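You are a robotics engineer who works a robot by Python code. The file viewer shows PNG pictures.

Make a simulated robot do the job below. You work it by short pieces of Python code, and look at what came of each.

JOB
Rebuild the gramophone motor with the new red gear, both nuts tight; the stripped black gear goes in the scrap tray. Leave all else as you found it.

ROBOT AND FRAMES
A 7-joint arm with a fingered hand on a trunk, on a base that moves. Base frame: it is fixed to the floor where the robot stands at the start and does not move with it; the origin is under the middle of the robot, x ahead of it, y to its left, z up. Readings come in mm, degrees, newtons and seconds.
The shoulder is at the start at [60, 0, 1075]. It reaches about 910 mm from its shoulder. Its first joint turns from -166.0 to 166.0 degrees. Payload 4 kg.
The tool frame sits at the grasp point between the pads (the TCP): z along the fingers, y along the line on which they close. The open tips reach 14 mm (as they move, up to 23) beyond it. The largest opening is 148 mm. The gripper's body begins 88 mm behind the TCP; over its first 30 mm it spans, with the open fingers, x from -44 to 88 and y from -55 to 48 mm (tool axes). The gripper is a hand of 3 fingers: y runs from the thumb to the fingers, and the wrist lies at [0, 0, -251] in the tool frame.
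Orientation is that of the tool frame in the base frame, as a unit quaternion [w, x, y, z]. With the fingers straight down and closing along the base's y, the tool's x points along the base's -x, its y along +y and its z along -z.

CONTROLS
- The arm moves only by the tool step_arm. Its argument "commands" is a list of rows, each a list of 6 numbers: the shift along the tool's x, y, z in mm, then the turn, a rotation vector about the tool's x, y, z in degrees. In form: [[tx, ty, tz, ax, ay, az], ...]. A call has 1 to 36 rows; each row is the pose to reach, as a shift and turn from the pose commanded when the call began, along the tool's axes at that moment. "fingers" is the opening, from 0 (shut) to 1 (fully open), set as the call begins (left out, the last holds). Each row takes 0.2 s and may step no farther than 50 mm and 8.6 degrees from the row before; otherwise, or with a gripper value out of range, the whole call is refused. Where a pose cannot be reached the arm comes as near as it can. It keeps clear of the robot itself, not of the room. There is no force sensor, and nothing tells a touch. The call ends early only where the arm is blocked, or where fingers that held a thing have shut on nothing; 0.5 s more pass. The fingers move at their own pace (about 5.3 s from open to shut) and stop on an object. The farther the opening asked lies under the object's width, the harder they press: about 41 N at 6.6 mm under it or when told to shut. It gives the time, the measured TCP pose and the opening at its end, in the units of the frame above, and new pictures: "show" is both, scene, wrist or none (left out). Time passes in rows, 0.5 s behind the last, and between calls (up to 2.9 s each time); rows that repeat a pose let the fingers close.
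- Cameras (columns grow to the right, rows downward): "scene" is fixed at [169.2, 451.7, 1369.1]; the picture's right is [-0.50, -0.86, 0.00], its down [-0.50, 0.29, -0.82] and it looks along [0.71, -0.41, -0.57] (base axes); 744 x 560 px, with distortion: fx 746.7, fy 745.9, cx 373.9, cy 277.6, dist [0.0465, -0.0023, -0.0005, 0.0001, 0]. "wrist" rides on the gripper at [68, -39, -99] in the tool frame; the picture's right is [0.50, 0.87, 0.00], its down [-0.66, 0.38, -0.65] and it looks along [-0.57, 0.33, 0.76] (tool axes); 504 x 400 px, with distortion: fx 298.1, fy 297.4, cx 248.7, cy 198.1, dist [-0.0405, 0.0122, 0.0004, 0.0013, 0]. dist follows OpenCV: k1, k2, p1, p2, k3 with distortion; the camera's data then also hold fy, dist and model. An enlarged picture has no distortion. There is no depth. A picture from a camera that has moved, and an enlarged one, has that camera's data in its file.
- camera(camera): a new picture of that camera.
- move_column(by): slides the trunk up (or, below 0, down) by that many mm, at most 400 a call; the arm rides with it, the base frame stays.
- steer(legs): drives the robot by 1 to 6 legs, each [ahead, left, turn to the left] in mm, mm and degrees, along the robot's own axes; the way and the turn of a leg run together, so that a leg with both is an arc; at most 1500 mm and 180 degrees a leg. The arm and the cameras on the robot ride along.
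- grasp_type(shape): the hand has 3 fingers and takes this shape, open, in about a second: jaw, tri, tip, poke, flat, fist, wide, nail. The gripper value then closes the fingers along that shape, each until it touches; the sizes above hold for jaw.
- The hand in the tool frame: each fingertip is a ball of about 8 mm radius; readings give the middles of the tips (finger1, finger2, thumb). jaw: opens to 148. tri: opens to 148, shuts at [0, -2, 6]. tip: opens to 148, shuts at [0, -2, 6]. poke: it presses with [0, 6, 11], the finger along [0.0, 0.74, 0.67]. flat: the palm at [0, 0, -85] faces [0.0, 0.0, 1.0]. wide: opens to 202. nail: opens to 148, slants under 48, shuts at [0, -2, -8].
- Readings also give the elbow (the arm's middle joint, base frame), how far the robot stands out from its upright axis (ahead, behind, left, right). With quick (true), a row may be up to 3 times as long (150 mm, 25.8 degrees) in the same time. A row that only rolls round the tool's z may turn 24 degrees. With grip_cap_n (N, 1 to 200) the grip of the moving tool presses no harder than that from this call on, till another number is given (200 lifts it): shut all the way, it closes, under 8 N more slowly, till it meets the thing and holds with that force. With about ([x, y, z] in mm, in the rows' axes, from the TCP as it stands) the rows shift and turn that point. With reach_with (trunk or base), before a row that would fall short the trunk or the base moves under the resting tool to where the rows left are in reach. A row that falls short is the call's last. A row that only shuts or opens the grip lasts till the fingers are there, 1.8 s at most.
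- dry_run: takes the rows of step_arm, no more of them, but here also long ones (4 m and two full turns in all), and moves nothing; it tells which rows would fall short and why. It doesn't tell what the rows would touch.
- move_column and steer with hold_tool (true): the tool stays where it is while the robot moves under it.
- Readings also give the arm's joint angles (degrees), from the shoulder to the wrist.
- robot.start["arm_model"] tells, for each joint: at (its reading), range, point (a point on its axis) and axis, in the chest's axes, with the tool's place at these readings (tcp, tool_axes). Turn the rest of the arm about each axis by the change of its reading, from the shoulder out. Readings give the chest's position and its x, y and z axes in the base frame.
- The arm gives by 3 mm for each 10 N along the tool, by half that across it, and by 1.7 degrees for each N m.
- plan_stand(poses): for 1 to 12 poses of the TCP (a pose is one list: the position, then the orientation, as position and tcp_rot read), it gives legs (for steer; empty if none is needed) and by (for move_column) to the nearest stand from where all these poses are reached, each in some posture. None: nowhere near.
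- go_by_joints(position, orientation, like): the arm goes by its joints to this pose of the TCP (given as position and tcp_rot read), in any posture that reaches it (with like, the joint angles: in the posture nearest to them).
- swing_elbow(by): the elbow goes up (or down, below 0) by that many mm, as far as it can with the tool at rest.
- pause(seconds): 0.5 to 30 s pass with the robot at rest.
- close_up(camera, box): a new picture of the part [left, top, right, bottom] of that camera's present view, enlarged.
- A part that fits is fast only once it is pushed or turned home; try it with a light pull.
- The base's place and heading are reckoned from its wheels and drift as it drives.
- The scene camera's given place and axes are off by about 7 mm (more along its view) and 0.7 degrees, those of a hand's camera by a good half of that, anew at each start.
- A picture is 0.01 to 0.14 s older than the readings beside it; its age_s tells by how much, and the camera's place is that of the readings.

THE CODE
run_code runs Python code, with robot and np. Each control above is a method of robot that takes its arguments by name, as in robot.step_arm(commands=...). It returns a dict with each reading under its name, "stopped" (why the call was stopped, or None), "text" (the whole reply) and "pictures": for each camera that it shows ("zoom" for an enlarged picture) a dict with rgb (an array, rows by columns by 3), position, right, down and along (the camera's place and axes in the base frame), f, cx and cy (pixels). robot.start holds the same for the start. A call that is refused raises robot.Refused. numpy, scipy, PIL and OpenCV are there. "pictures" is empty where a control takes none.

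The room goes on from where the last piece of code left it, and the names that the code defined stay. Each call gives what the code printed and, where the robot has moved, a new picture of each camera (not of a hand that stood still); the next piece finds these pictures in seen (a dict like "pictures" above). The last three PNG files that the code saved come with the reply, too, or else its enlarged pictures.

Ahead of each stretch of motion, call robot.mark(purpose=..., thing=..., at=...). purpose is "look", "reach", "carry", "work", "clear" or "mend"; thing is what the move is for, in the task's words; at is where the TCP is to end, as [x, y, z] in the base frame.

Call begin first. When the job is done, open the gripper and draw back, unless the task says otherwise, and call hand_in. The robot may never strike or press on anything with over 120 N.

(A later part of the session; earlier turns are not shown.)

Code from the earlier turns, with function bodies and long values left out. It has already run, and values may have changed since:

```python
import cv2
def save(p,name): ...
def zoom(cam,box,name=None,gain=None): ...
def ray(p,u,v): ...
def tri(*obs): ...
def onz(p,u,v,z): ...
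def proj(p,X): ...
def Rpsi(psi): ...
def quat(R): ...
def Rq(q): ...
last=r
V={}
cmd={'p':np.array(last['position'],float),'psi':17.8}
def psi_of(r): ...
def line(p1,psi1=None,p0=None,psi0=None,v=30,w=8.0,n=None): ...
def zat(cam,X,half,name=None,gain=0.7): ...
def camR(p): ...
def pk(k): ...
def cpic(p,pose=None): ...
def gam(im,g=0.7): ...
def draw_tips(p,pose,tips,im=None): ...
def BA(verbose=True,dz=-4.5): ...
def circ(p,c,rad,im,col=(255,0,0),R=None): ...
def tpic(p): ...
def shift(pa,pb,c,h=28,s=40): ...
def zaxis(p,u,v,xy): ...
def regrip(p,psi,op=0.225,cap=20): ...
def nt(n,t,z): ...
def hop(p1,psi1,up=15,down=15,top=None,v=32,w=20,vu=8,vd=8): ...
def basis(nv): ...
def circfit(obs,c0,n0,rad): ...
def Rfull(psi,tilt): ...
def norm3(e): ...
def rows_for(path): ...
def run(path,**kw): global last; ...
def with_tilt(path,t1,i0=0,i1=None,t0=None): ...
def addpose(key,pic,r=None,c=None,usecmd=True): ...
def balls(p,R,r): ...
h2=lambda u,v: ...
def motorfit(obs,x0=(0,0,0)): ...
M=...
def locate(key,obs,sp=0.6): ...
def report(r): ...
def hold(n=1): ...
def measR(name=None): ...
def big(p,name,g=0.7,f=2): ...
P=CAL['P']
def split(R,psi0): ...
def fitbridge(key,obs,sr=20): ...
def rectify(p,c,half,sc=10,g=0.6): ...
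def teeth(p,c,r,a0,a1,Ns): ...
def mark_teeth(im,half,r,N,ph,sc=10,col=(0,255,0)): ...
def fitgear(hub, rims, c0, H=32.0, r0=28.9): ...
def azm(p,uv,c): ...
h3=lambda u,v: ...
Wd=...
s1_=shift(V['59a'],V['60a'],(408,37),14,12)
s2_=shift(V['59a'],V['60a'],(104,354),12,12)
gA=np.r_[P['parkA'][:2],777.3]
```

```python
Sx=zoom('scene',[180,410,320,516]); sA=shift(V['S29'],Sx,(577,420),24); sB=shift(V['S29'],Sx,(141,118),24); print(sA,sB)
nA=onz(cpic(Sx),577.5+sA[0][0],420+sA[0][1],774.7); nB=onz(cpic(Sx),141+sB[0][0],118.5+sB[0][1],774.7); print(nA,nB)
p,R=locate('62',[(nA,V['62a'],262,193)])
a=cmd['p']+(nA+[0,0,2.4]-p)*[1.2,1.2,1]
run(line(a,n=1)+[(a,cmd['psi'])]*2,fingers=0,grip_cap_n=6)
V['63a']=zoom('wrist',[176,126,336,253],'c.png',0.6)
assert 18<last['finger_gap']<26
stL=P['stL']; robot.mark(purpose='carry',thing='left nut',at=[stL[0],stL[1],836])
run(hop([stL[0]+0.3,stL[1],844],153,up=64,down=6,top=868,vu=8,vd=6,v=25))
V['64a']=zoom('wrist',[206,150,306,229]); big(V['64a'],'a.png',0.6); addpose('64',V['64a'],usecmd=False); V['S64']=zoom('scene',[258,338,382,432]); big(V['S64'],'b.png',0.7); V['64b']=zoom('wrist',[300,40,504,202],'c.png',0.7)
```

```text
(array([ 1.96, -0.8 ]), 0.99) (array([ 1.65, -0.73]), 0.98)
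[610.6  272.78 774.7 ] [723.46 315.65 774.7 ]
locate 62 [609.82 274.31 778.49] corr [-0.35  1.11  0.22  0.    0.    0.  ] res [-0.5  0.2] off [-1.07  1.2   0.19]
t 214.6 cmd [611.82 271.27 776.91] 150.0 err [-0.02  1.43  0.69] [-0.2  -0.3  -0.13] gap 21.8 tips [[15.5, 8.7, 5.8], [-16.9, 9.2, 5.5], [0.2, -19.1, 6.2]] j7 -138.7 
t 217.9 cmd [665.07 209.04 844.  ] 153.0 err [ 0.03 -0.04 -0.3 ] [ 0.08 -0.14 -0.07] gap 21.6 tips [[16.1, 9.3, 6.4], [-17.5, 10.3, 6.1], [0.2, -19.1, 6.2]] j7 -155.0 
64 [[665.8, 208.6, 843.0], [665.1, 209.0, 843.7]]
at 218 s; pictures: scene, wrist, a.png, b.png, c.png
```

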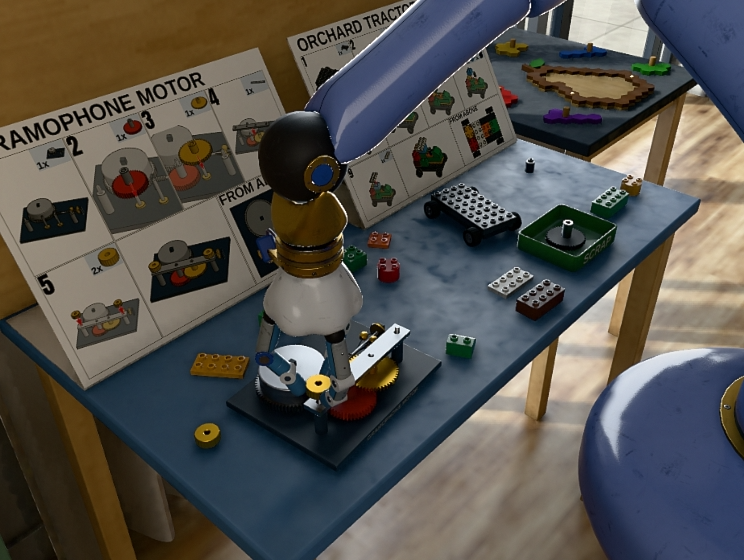

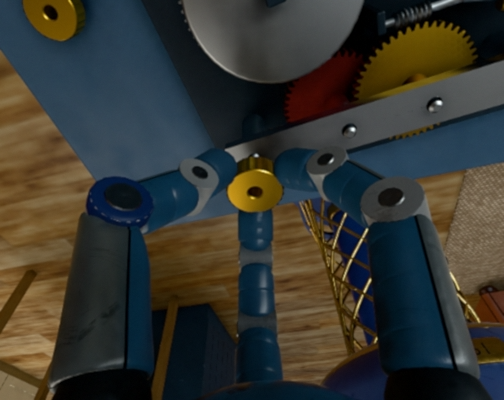

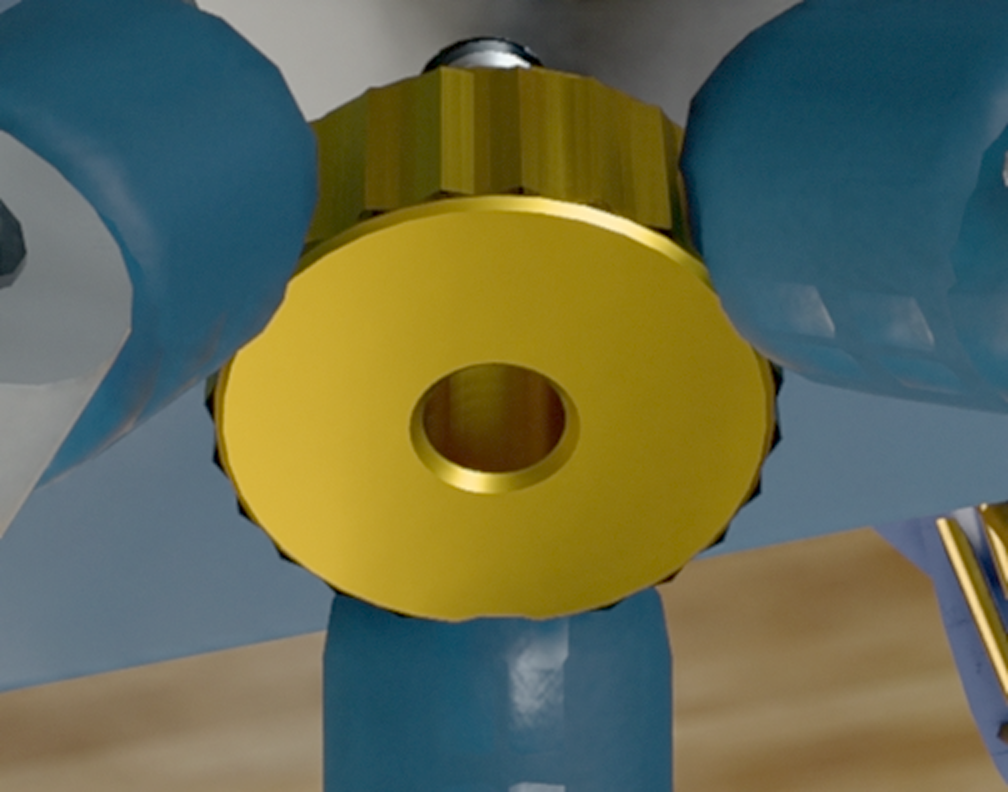

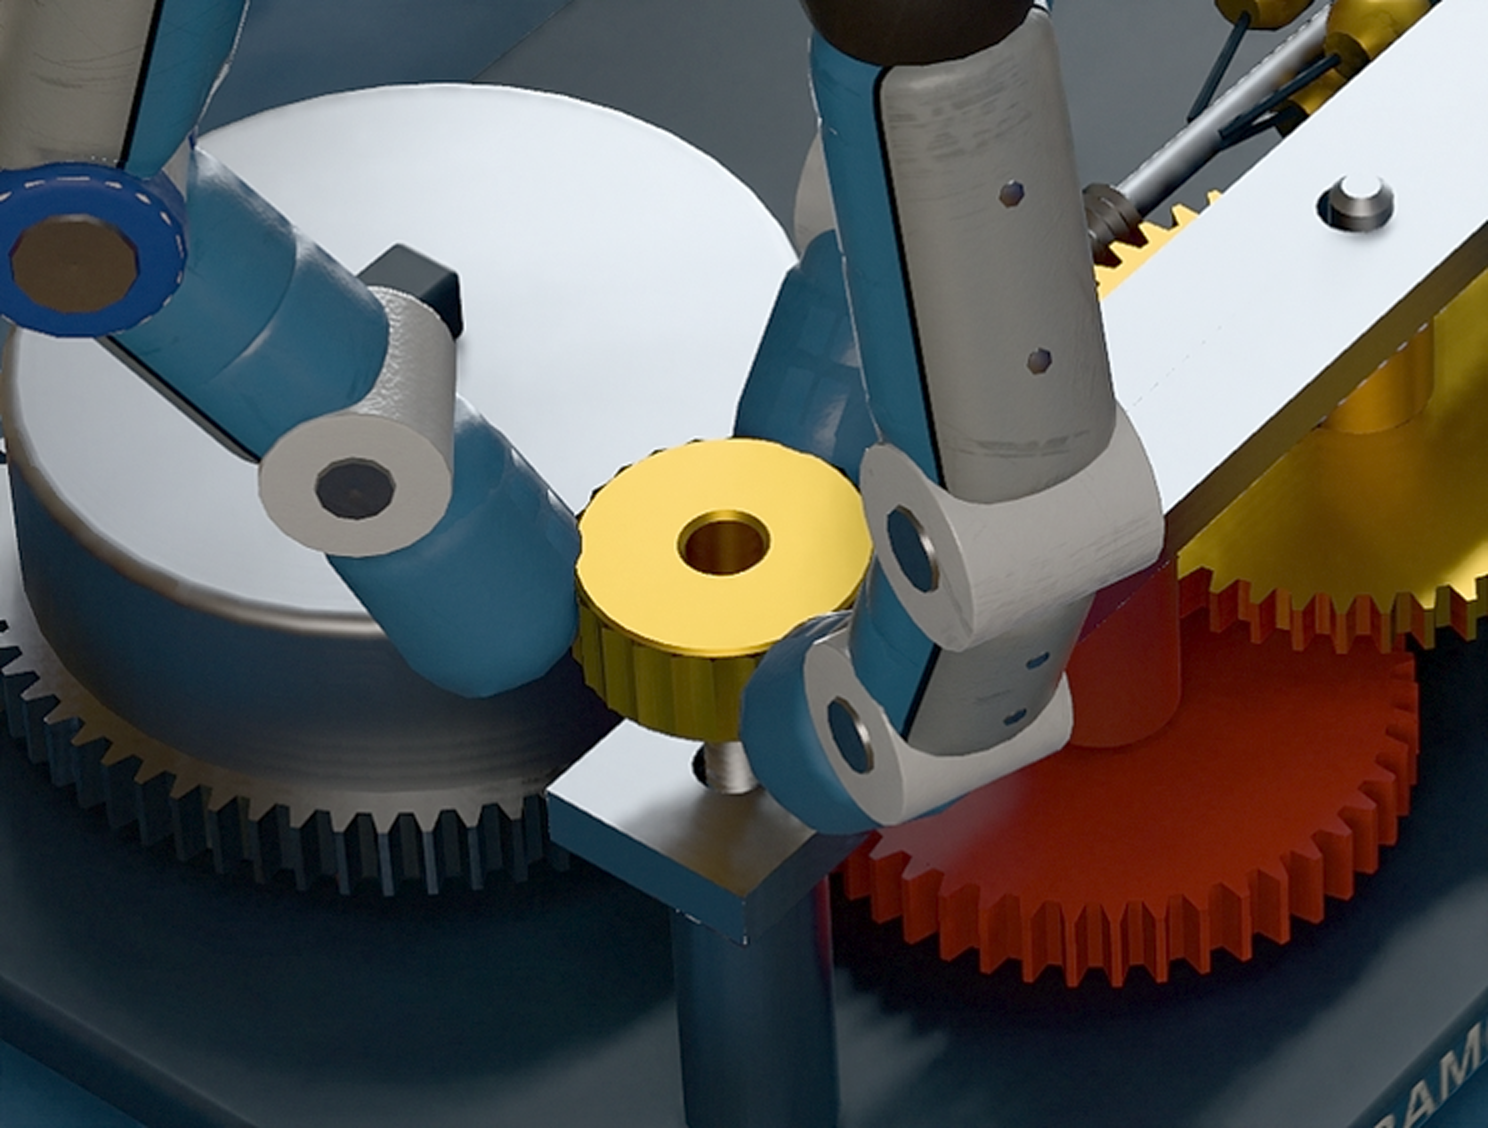

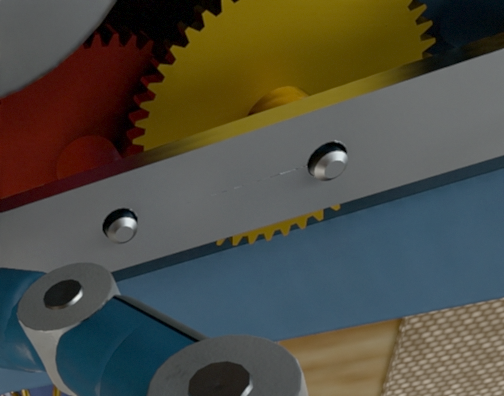

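```python
ps=locate('64',[(P['s1'],V['64b'],124,232),(P['s2'],V['64b'],335,168.5)])
w=cpic(V['64a'],ps); s=cpic(V['S64']); c,e=tri((w,*h2(494,428)),(s,*h2(723,542))); print(c,e,c-stL,ps[1].inv().apply(c-ps[0]), proj(w,[stL[0],stL[1],814.5])*2+.5)
d=np.r_[stL[:2]-c[:2],0]; assert np.linalg.norm(d)<2
a=cmd['p']+d*1.2+[0,0,-2]; b=a.copy(); b[2]=cmd['p'][2]+(833.2-c[2])
run(line(a,n=1)+line(b,p0=a,n=3))
def measL(name=None):
    S=zoom('scene',[258,338,382,432],name,0.7); a=shift(V['S64'],S,(361,271),26,70); m=shift(V['S64'],S,(678,100),24,30)
    X=zaxis(cpic(S),*(np.array(h2(723,542))+a[0]),stL); print('  nut',a,'top',X,'above seat %.2f'%(X[2]-829.45),'motor',m); return X[2]-829.45,a,m
measL('a.png'); Wn=zoom('wrist',[206,150,306,229],'b.png',0.6); print(shift(V['64a'],Wn,(247,214),50))
```

```text
locate 64 [665.09 209.18 843.2 ] corr [-0.38  0.39 -0.15  0.02  0.01  0.  ] res [ 0.2  0.4 -0.4 -0.3] off [ 0.02  0.14 -0.8 ]
[664.46 209.52 841.18] [0.05, 0.05] [-0.31  0.48 18.8 ] [-0.72 -0.01  2.02] [[492.7  103.96]]
t 219.2 cmd [665.45 208.47 836.02] 153.0 err [-0.15  0.23 -0.12] [-0.03 -0.11 -0.07] gap 21.6 tips [[16.1, 9.3, 6.4], [-17.5, 10.3, 6.1], [0.2, -19.1, 6.2]] j7 -154.6 
  nut (array([ 3.06, 31.84]), 0.99) top [664.82 209.14 833.33] above seat 3.88 motor (array([-0.  , -0.01]), 1.0)
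(array([-0.79,  0.68]), 0.99)
at 219 s; pictures: scene, wrist, a.png, b.png
```

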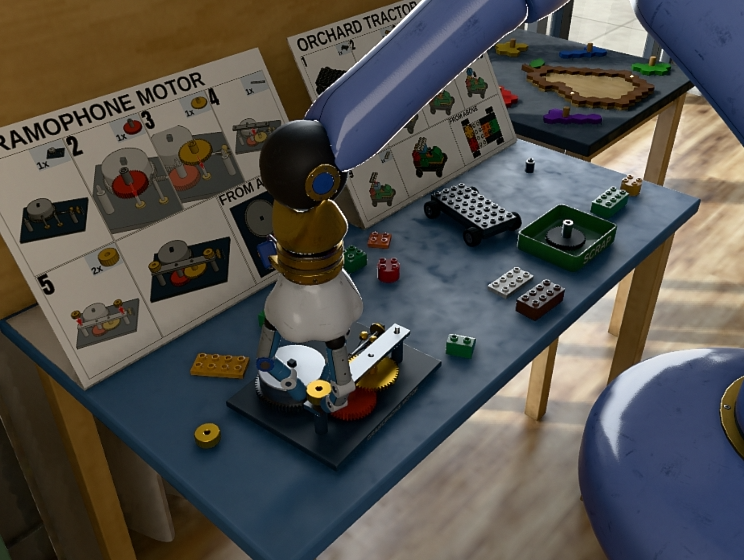

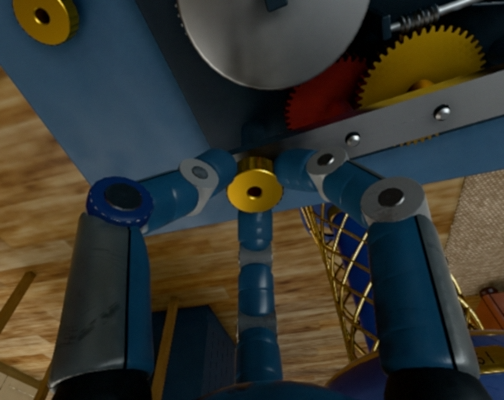

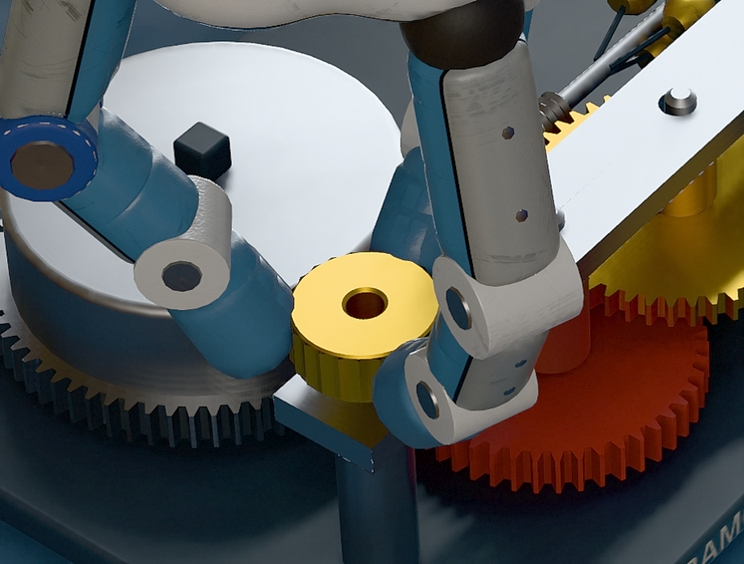

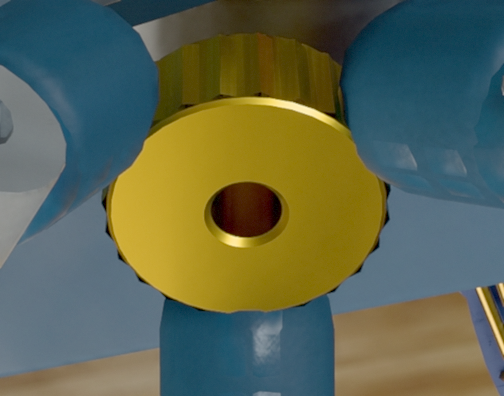

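```python
robot.mark(purpose='work',thing='left nut',at=[stL[0],stL[1],832.3])
xyL=np.array([stL[0]+0.4,stL[1]-0.2])
a=np.r_[xyL,835.3]
run(line(a,135,n=1)+line(a-[0,0,1.1],-207,p0=a,psi0=135,w=18)) if False else None
try:
    run(line(cmd['p']-[0,0,0.6],145,n=1)+line(a-[0,0,1.1],-207,p0=cmd['p']-[0,0,0.6],psi0=145,w=18))
except robot.Refused as e: print(e)
measL('a.png'); Wn=zoom('wrist',[206,150,306,229],'b.png',0.6); print(shift(V['64a'],Wn,(247,214),50))
```

```text
t 223.8 cmd [665.17 208.84 834.2 ] -207.0 err [ 0.83 -0.94  1.3 ] [ 0.17 -0.28 -0.07] gap 22.9 tips [[15.0, 8.5, 5.5], [-17.0, 9.2, 6.6], [0.4, -18.6, 5.0]] j7 144.3 
  nut (array([ 3.35, 36.04]), 0.99) top [664.82 209.14 832.35] above seat 2.90 motor (array([-0.01, -0.01]), 1.0)
(array([-3.86,  0.47]), 0.98)
at 224 s; pictures: scene, wrist, a.png, b.png
```

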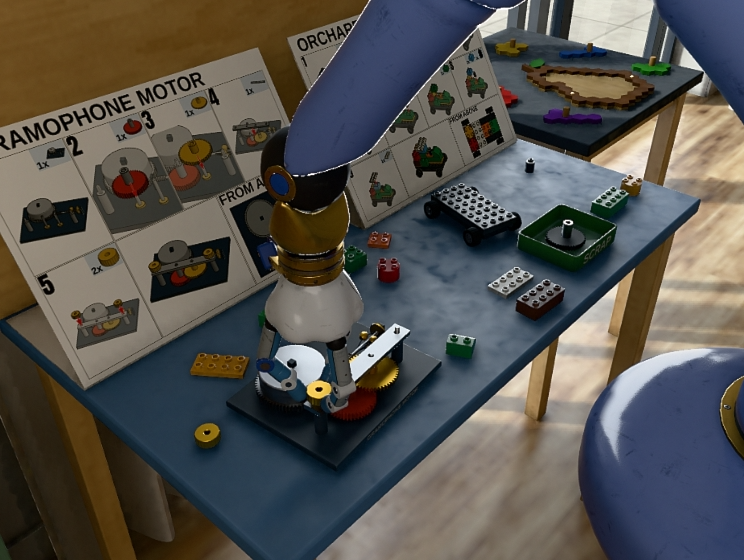

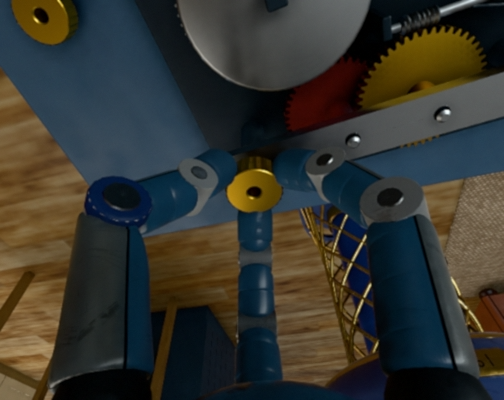

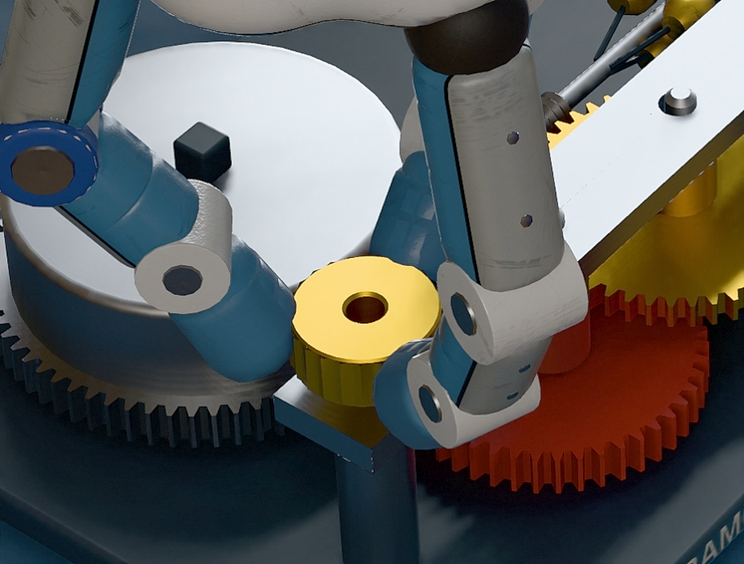

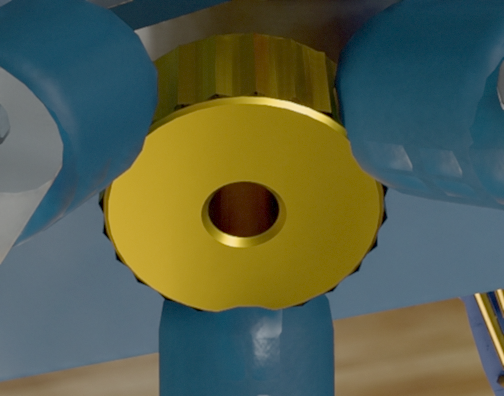

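```python
hL=2.9
for k in range(2):
    z=829.45+hL+2.7
    regrip(np.r_[xyL,z],153,op=0.22,cap=8)
    run(line(np.r_[xyL,z-1.0],-207,w=20))
    h,a,m=measL('a.png'); hL-=1
    if abs(h-hL)>0.2 or np.abs(m[0]).max()>2: break
Wn=zoom('wrist',[206,150,306,229],'b.png',0.6)
```

```text
t 225.1 cmd [665.17 208.84 834.2 ] -207.0 err [ 1.03 -0.94  1.1 ] [ 0.08 -0.14  0.04] gap 32.1 tips [[20.6, 12.4, 6.1], [-21.5, 11.3, 5.6], [0.0, -24.6, 6.9]] j7 144.4 
t 228.8 cmd [665.17 208.84 835.05] 153.0 err [0.03 0.66 0.55] [-0.08 -0.33  0.07] gap 32.3 tips [[20.6, 12.4, 6.1], [-20.7, 11.5, 6.3], [0.0, -24.6, 6.9]] j7 -154.1 
t 230.1 cmd [665.17 208.84 835.05] 153.0 err [-0.57 -0.64 -0.05] [-0.05 -0.22  0.07] gap 22.8 tips [[15.5, 8.7, 6.1], [-15.8, 9.9, 5.8], [-0.1, -19.7, 5.7]] j7 -154.1 
t 234.2 cmd [665.17 208.84 834.05] -207.0 err [1.13 0.46 0.55] [ 0.06 -0.25 -0.07] gap 21.9 tips [[15.3, 8.6, 5.9], [-15.8, 8.6, 6.1], [0.7, -18.4, 5.6]] j7 144.6 
  nut (array([ 3.67, 40.29]), 0.98) top [664.82 209.14 831.36] above seat 1.91 motor (array([-0.01, -0.02]), 1.0)
t 235.5 cmd [665.17 208.84 834.05] -207.0 err [ 0.43 -0.34 -0.65] [ 0.22 -0.05  0.18] gap 32.7 tips [[20.6, 12.4, 6.3], [-21.3, 11.1, 6.4], [0.5, -24.2, 4.5]] j7 144.4 
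t 239.2 cmd [665.17 208.84 834.05] 153.0 err [-0.37  0.66 -0.65] [ 0.08 -0.14  0.4 ] gap 33.2 tips [[20.7, 12.0, 6.4], [-21.3, 11.1, 6.4], [0.5, -24.2, 4.5]] j7 -154.2 
t 240.3 cmd [665.17 208.84 834.05] 153.0 err [-0.17  0.36 -0.95] [-0.17 -0.2   0.04] gap 22.3 tips [[16.2, 8.3, 6.3], [-15.7, 9.4, 6.0], [0.9, -18.7, 5.0]] j7 -154.0 
t 244.5 cmd [665.17 208.84 833.05] -207.0 err [-0.07  0.56 -0.35] [ 0.33 -0.08 -0.18] gap 22.3 tips [[16.2, 8.3, 6.3], [-15.7, 9.4, 6.0], [-0.6, -17.9, 5.0]] j7 144.9 
  nut (array([ 3.87, 44.65]), 0.99) top [664.82 209.15 830.34] above seat 0.89 motor (array([-0.02, -0.02]), 1.0)
at 244 s; pictures: scene, wrist, a.png, b.png
```

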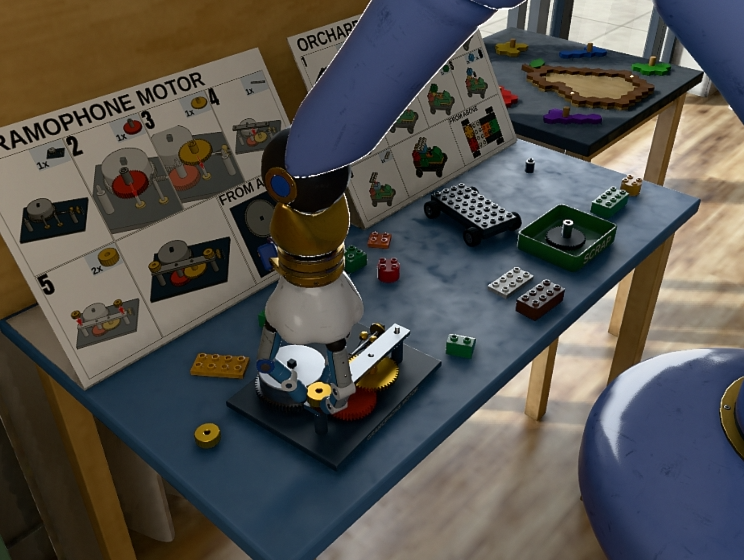

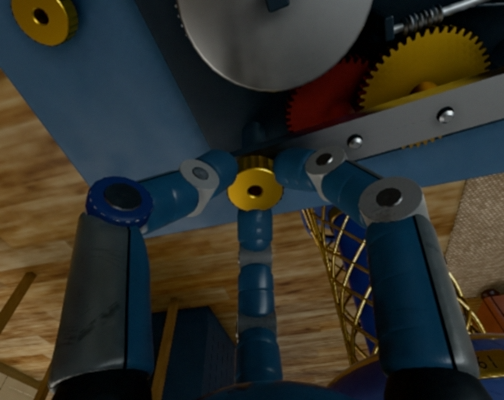

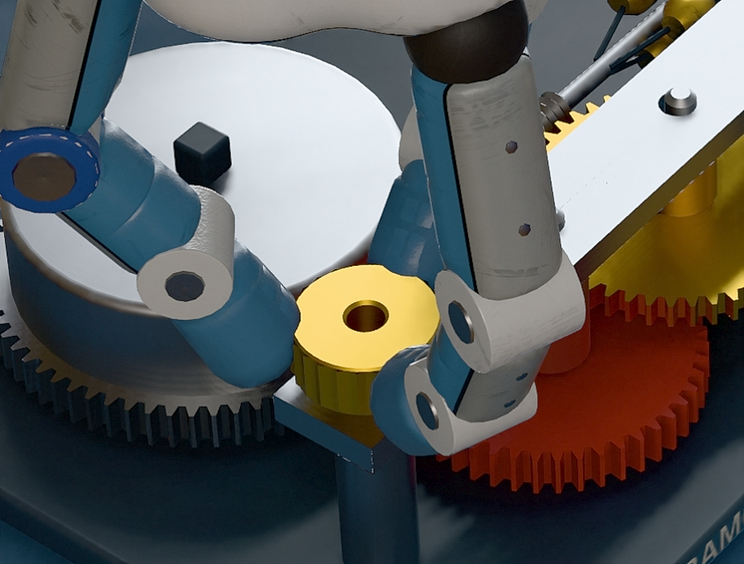

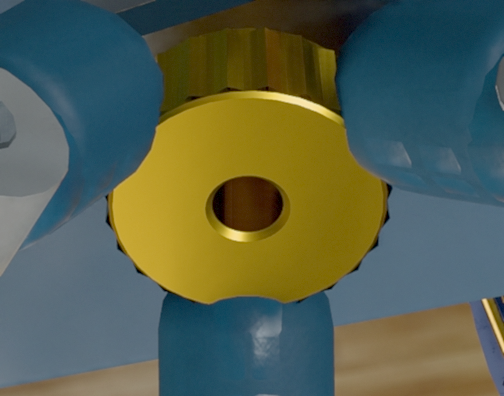

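```python
regrip(np.r_[xyL,833.3],153,op=0.22,cap=12)
W0=zoom('wrist',[206,150,306,229],'c.png',0.6)
run(line(np.r_[xyL,832.5],-135,w=20)+line(np.r_[xyL,832.4],-165,p0=np.r_[xyL,832.5],psi0=-135,w=10))
h,a,m=measL('a.png'); Wn=zoom('wrist',[206,150,306,229],'b.png',0.6)
```

```text
t 245.7 cmd [665.17 208.84 833.05] -207.0 err [ 0.33 -1.14  0.15] [ 0.31 -0.19  0.18] gap 31.8 tips [[20.8, 12.0, 6.2], [-20.8, 11.8, 5.1], [0.5, -23.9, 5.6]] j7 144.7 
t 249.6 cmd [665.17 208.84 833.3 ] 153.0 err [ 0.23 -0.34  0.1 ] [ 0.08 -0.14  0.18] gap 32.1 tips [[20.8, 12.0, 6.2], [-20.8, 11.8, 5.1], [0.5, -23.9, 5.6]] j7 -154.2 
t 250.7 cmd [665.17 208.84 833.3 ] 153.0 err [-0.37  0.06 -0.1 ] [ 0.08 -0.14  0.07] gap 20.9 tips [[15.4, 9.0, 5.6], [-15.8, 9.2, 6.2], [0.2, -17.8, 6.3]] j7 -154.1 
t 254.6 cmd [665.17 208.84 832.4 ] -165.0 err [ 0.23 -0.24 -1.5 ] [-0.11 -0.01  0.17] gap 19.9 tips [[15.4, 9.0, 5.6], [-15.8, 9.2, 6.2], [0.4, -19.6, 6.1]] j7 111.8 
  nut (array([ 4.25, 48.37]), 0.93) top [664.81 209.14 829.46] above seat 0.01 motor (array([0.02, 0.01]), 0.6)
at 255 s; pictures: scene, wrist, c.png, a.png, b.png
```

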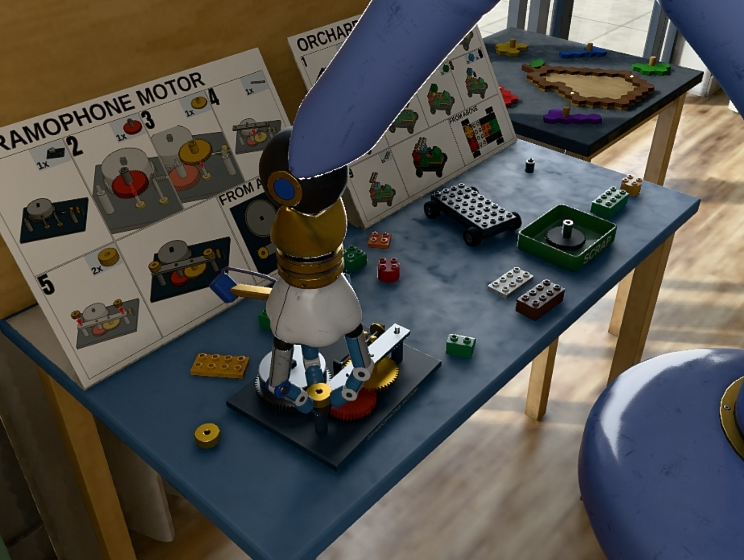

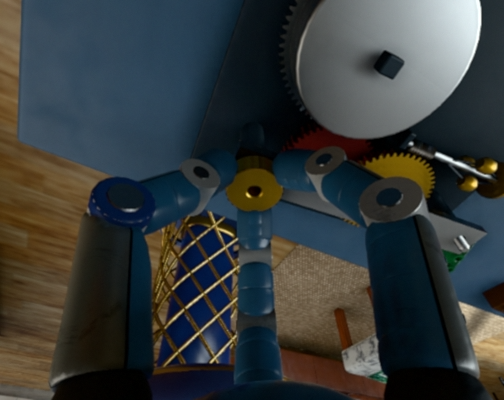

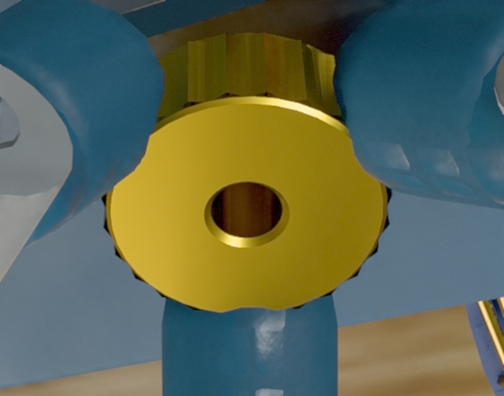

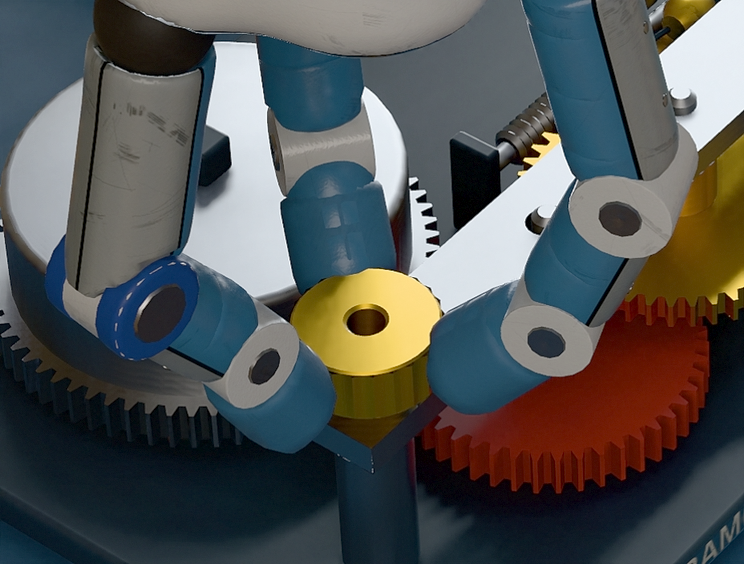

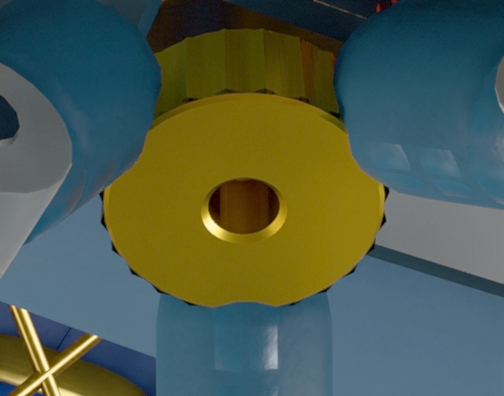

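```python
def snapL():
    S=zoom('scene',[258,338,382,432]); W=zoom('wrist',[186,135,326,246]); return S,W
SN=[snapL()]
for ps_ in (-185,-205):
    run(line(cmd['p'],ps_,w=7)); measL(); SN.append(snapL())
def sheet(SN,box=(200,200,540,470)):
    save(np.hstack([gam(W['rgb'],0.6) for S,W in SN]),'a.png'); save(cv2.resize(np.hstack([gam(S['rgb'][box[1]:box[3],box[0]:box[2]],0.6) for S,W in SN]),None,fx=1.5,fy=1.5,interpolation=cv2.INTER_CUBIC),'b.png')
sheet(SN)
```

```text
t 255.5 cmd [665.17 208.84 832.4 ] -185.0 err [ 0.03 -0.34 -1.5 ] [ 0.12  0.11 -0.04] gap 20.5 tips [[15.4, 9.0, 5.6], [-15.8, 9.2, 6.2], [0.5, -18.5, 5.9]] j7 127.4 
  nut (array([ 4.41, 48.87]), 0.85) top [664.81 209.12 829.34] above seat -0.11 motor (array([-0.02, -0.02]), 1.0)
t 257.1 cmd [665.17 208.84 832.4 ] -205.0 err [-0.17  0.56  0.4 ] [-0.09  0.14  0.29] gap 20.5 tips [[15.4, 9.0, 5.6], [-15.8, 9.2, 6.2], [0.5, -18.5, 5.9]] j7 143.9 
  nut (array([ 4.13, 48.87]), 0.99) top [664.83 209.16 829.35] above seat -0.10 motor (array([0.01, 0.06]), 1.0)
at 257 s; pictures: scene, wrist, a.png, b.png
```

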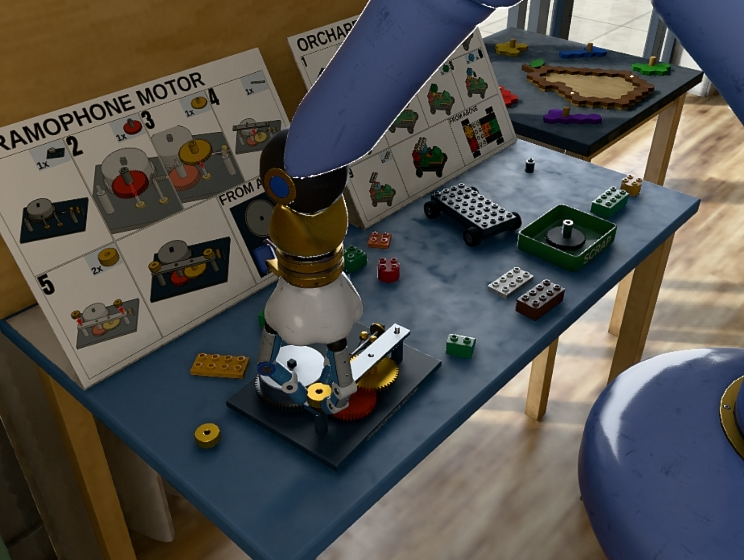

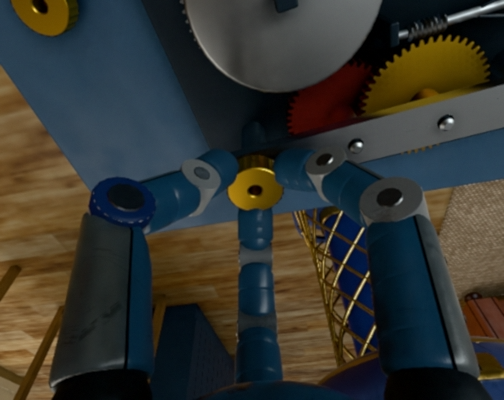

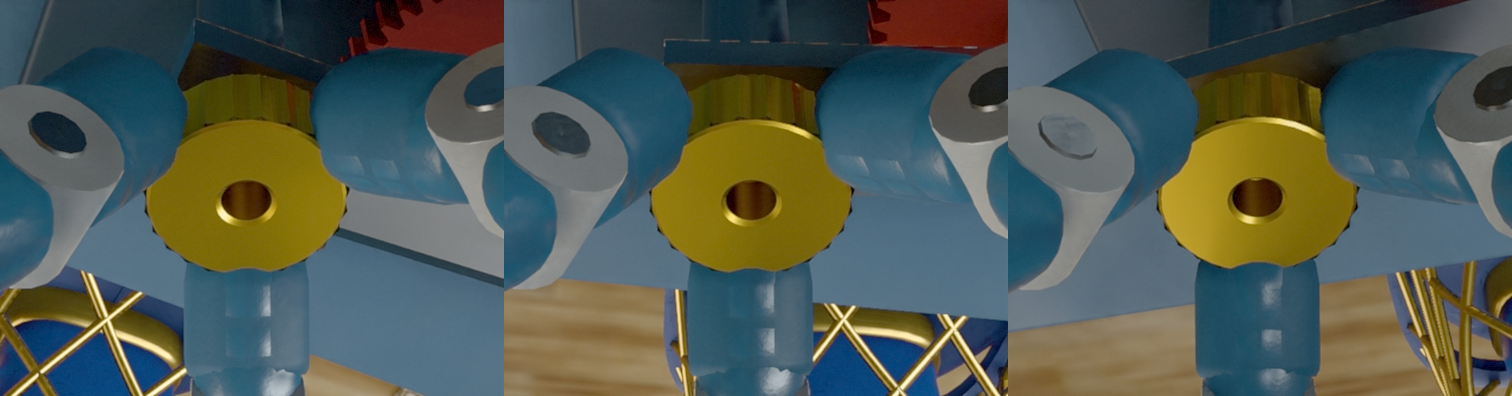

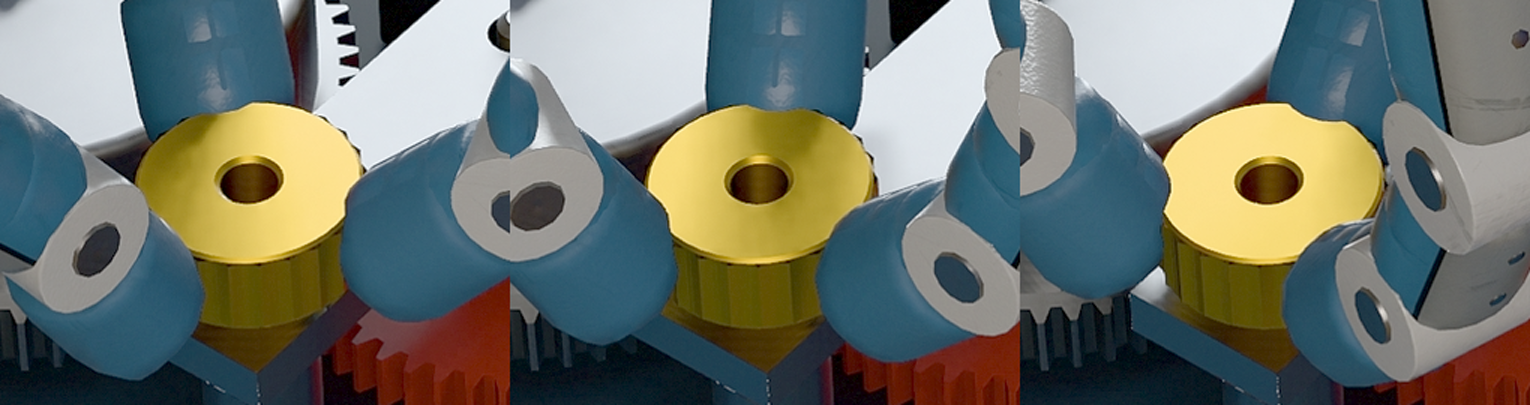

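```python
def unwrap(p,c,a0,a1,r=13.2):
    a=np.radians(np.arange(a0,a1,0.1)); dz=np.arange(-1,10,0.125); A,D=np.meshgrid(a,dz)
    X=np.stack([c[0]+r*np.cos(A),c[1]+r*np.sin(A),c[2]-D],-1).reshape(-1,3); uv=proj(p,X).reshape(A.shape+(2,)).astype(np.float32)
    im=cv2.remap(p['rgb'],uv[...,0],uv[...,1],cv2.INTER_CUBIC).astype(float); im=np.clip(im*(120/np.median(im[30:70,im.shape[1]//3:2*im.shape[1]//3,0])),0,255).astype(np.uint8)
    im=np.ascontiguousarray(im)
    for t in range(int(np.ceil(a0/10))*10,int(a1),10): x=int((t-a0)*10); cv2.line(im,(x,80),(x,87),(255,255,255),1); cv2.putText(im,str(t),(x+2,86),0,0.35,(255,255,255))
    return im
H0=(np.zeros(3),Rpsi(0))
Wref=SN[0][1]
def strips(SN,top,a0=110,a1=195):
    A=[];B=[]
    for S,W in SN:
        A.append(unwrap(cpic(S),top,a0,a1))
        sh=shift(Wref,W,(246,203),36,25); w=cpic(W,H0); c=onz(w,246+sh[0][0],203.5+sh[0][1],-2.2); B.append(unwrap(w,c,175,245))
    save(np.hstack([np.vstack(A),np.vstack(B)]),'c.png')
topL=np.array([664.82,209.14,829.35])
strips(SN,topL)
```

```text
at 257 s; pictures: c.png
```

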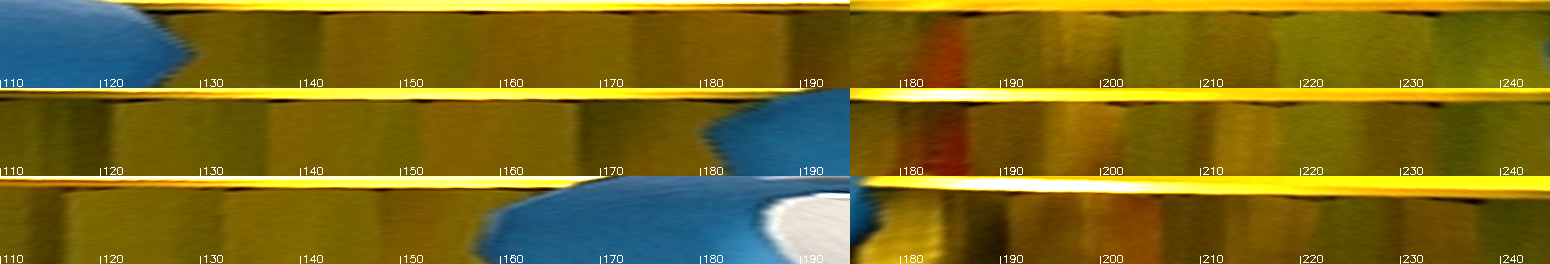

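```python
SN=SN[-1:]
for ps_ in (-215,-227):
    run(line(cmd['p'],ps_,w=6)); measL(); SN.append(snapL())
sheet(SN)
def strips(SN,top,a0=60,a1=215):
    save(np.vstack([unwrap(cpic(S),top,a0,a1) for S,W in SN]),'c.png')
strips(SN,topL)
```

```text
t 257.9 cmd [665.17 208.84 832.4 ] -215.0 err [-0.17  0.66  0.  ] [0.03 0.11 0.09] gap 20.5 tips [[15.4, 9.0, 5.6], [-15.8, 9.2, 6.2], [0.5, -18.5, 5.9]] j7 151.9 
  nut (array([ 4.16, 48.95]), 0.99) top [664.82 209.15 829.33] above seat -0.12 motor (array([0.06, 0.11]), 1.0)
t 258.8 cmd [665.17 208.84 832.4 ] -227.0 err [-0.17  0.66  0.2 ] [-0.15 -0.06 -0.18] gap 19.6 tips [[15.4, 9.0, 5.6], [-15.8, 9.2, 6.2], [0.5, -18.5, 5.9]] j7 161.7 
  nut (array([43.81, 43.97]), 0.45) top [661.93 202.99 829.82] above seat 0.37 motor (array([0.08, 0.13]), 1.0)
at 259 s; pictures: scene, wrist, a.png, b.png, c.png
```

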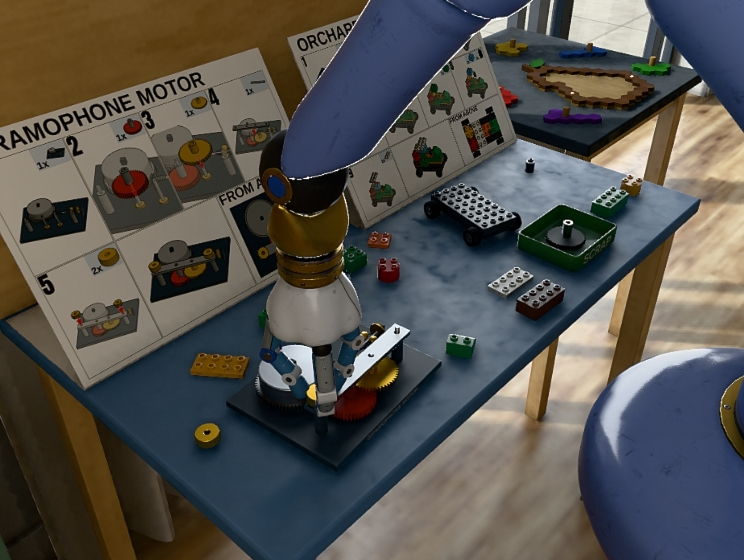

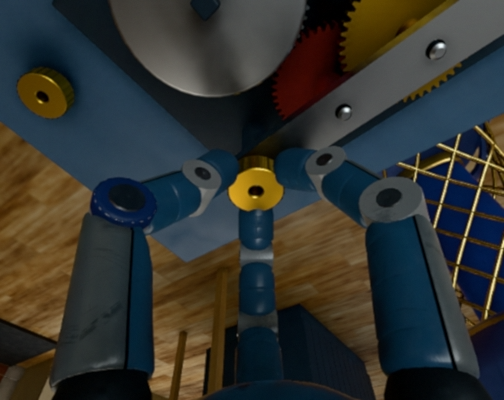

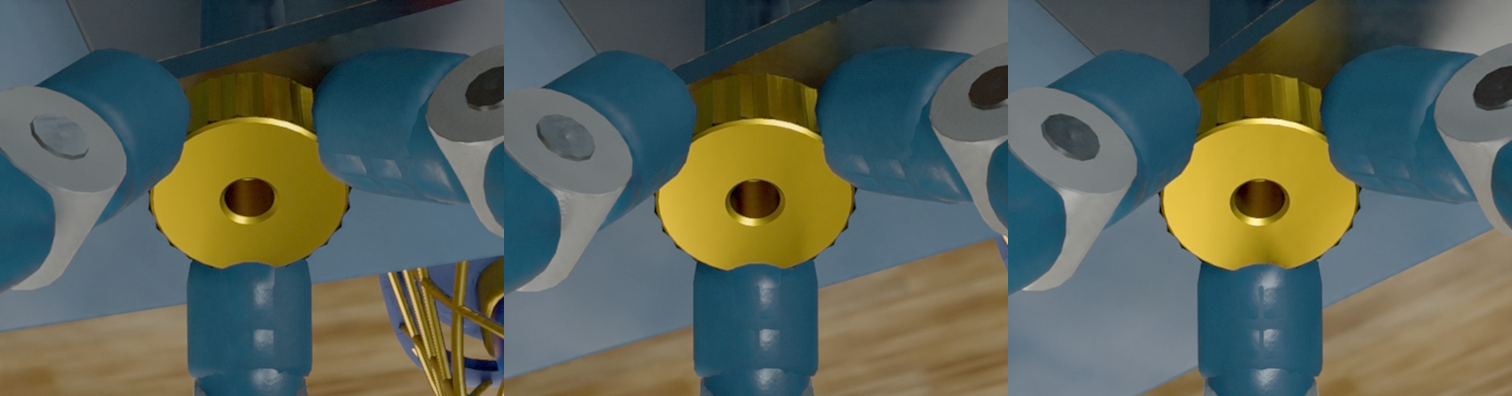

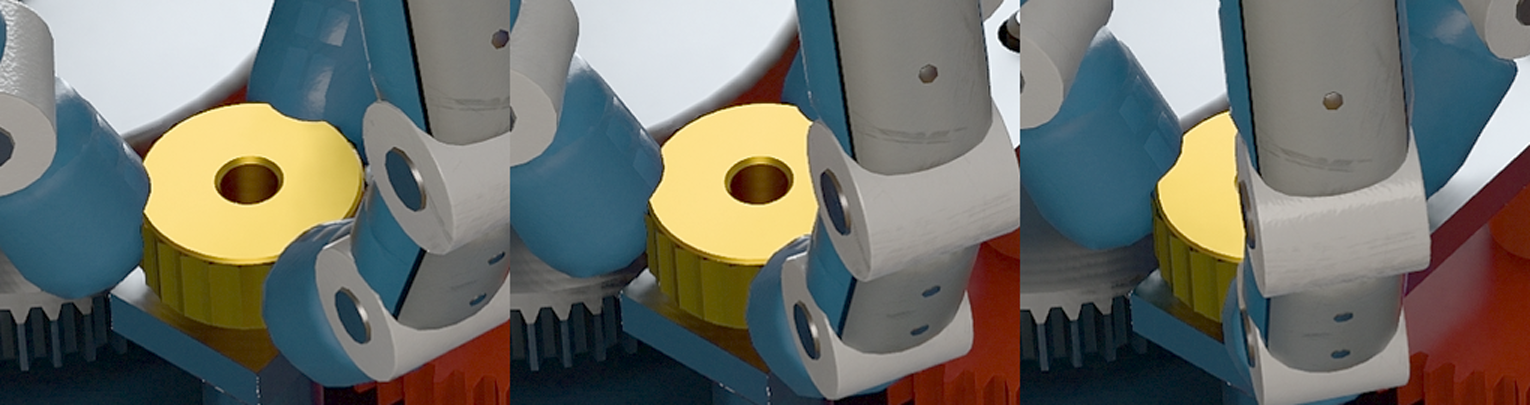

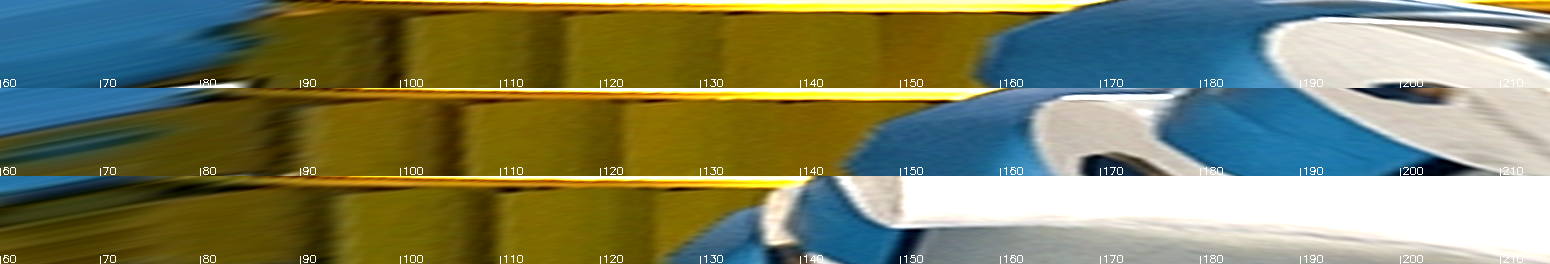

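```python
regrip(np.r_[xyL,832.6],-135,op=0.22,cap=12)
SN=SN[-1:]+[snapL()]
for ps_ in (-157,-167):
    run(line(cmd['p'],ps_,w=6)); SN.append(snapL()); print('motor',shift(V['S64'],SN[-1][0],(60,395),30,30),shift(V['S64'],SN[-1][0],(640,460),30,30))
sheet(SN[1:]); strips(SN,topL)
```

```text
t 260.5 cmd [665.17 208.84 832.4 ] -227.0 err [0.13 0.76 0.5 ] [-0.15 -0.06 -0.13] gap 33.9 tips [[20.9, 12.8, 4.9], [-21.3, 11.7, 6.2], [-0.2, -24.3, 5.4]] j7 161.7 
t 261.8 cmd [665.17 208.84 832.6 ] -135.0 err [1.63 1.26 0.6 ] [-0.06 -0.15  0.39] gap 33.9 tips [[20.9, 12.8, 4.9], [-20.8, 13.0, 6.0], [-0.2, -24.3, 5.4]] j7 87.3 
t 263.1 cmd [665.17 208.84 832.6 ] -135.0 err [1.43 1.06 0.3 ] [ 0.09 -0.21  0.03] gap 23.6 tips [[14.9, 8.6, 4.8], [-16.3, 9.9, 4.9], [-0.2, -19.0, 5.2]] j7 87.5 
t 264.4 cmd [665.17 208.84 832.6 ] -157.0 err [-0.17  0.56  0.2 ] [-0.02  0.11  0.18] gap 23.6 tips [[14.9, 8.6, 4.8], [-14.6, 10.2, 5.1], [-0.2, -19.0, 5.2]] j7 104.5 
motor (array([-0.02, -0.03]), 0.98) (array([-0.04, -0.01]), 0.99)
t 265.2 cmd [665.17 208.84 832.6 ] -167.0 err [-0.17  0.96 -0.1 ] [-0.11 -0.01 -0.03] gap 24.2 tips [[15.5, 9.6, 4.6], [-14.6, 10.2, 5.1], [-0.3, -18.5, 5.0]] j7 112.5 
motor (array([-0.02, -0.04]), 0.98) (array([-0.05, -0.02]), 0.99)
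at 265 s; pictures: scene, wrist, a.png, b.png, c.png
```

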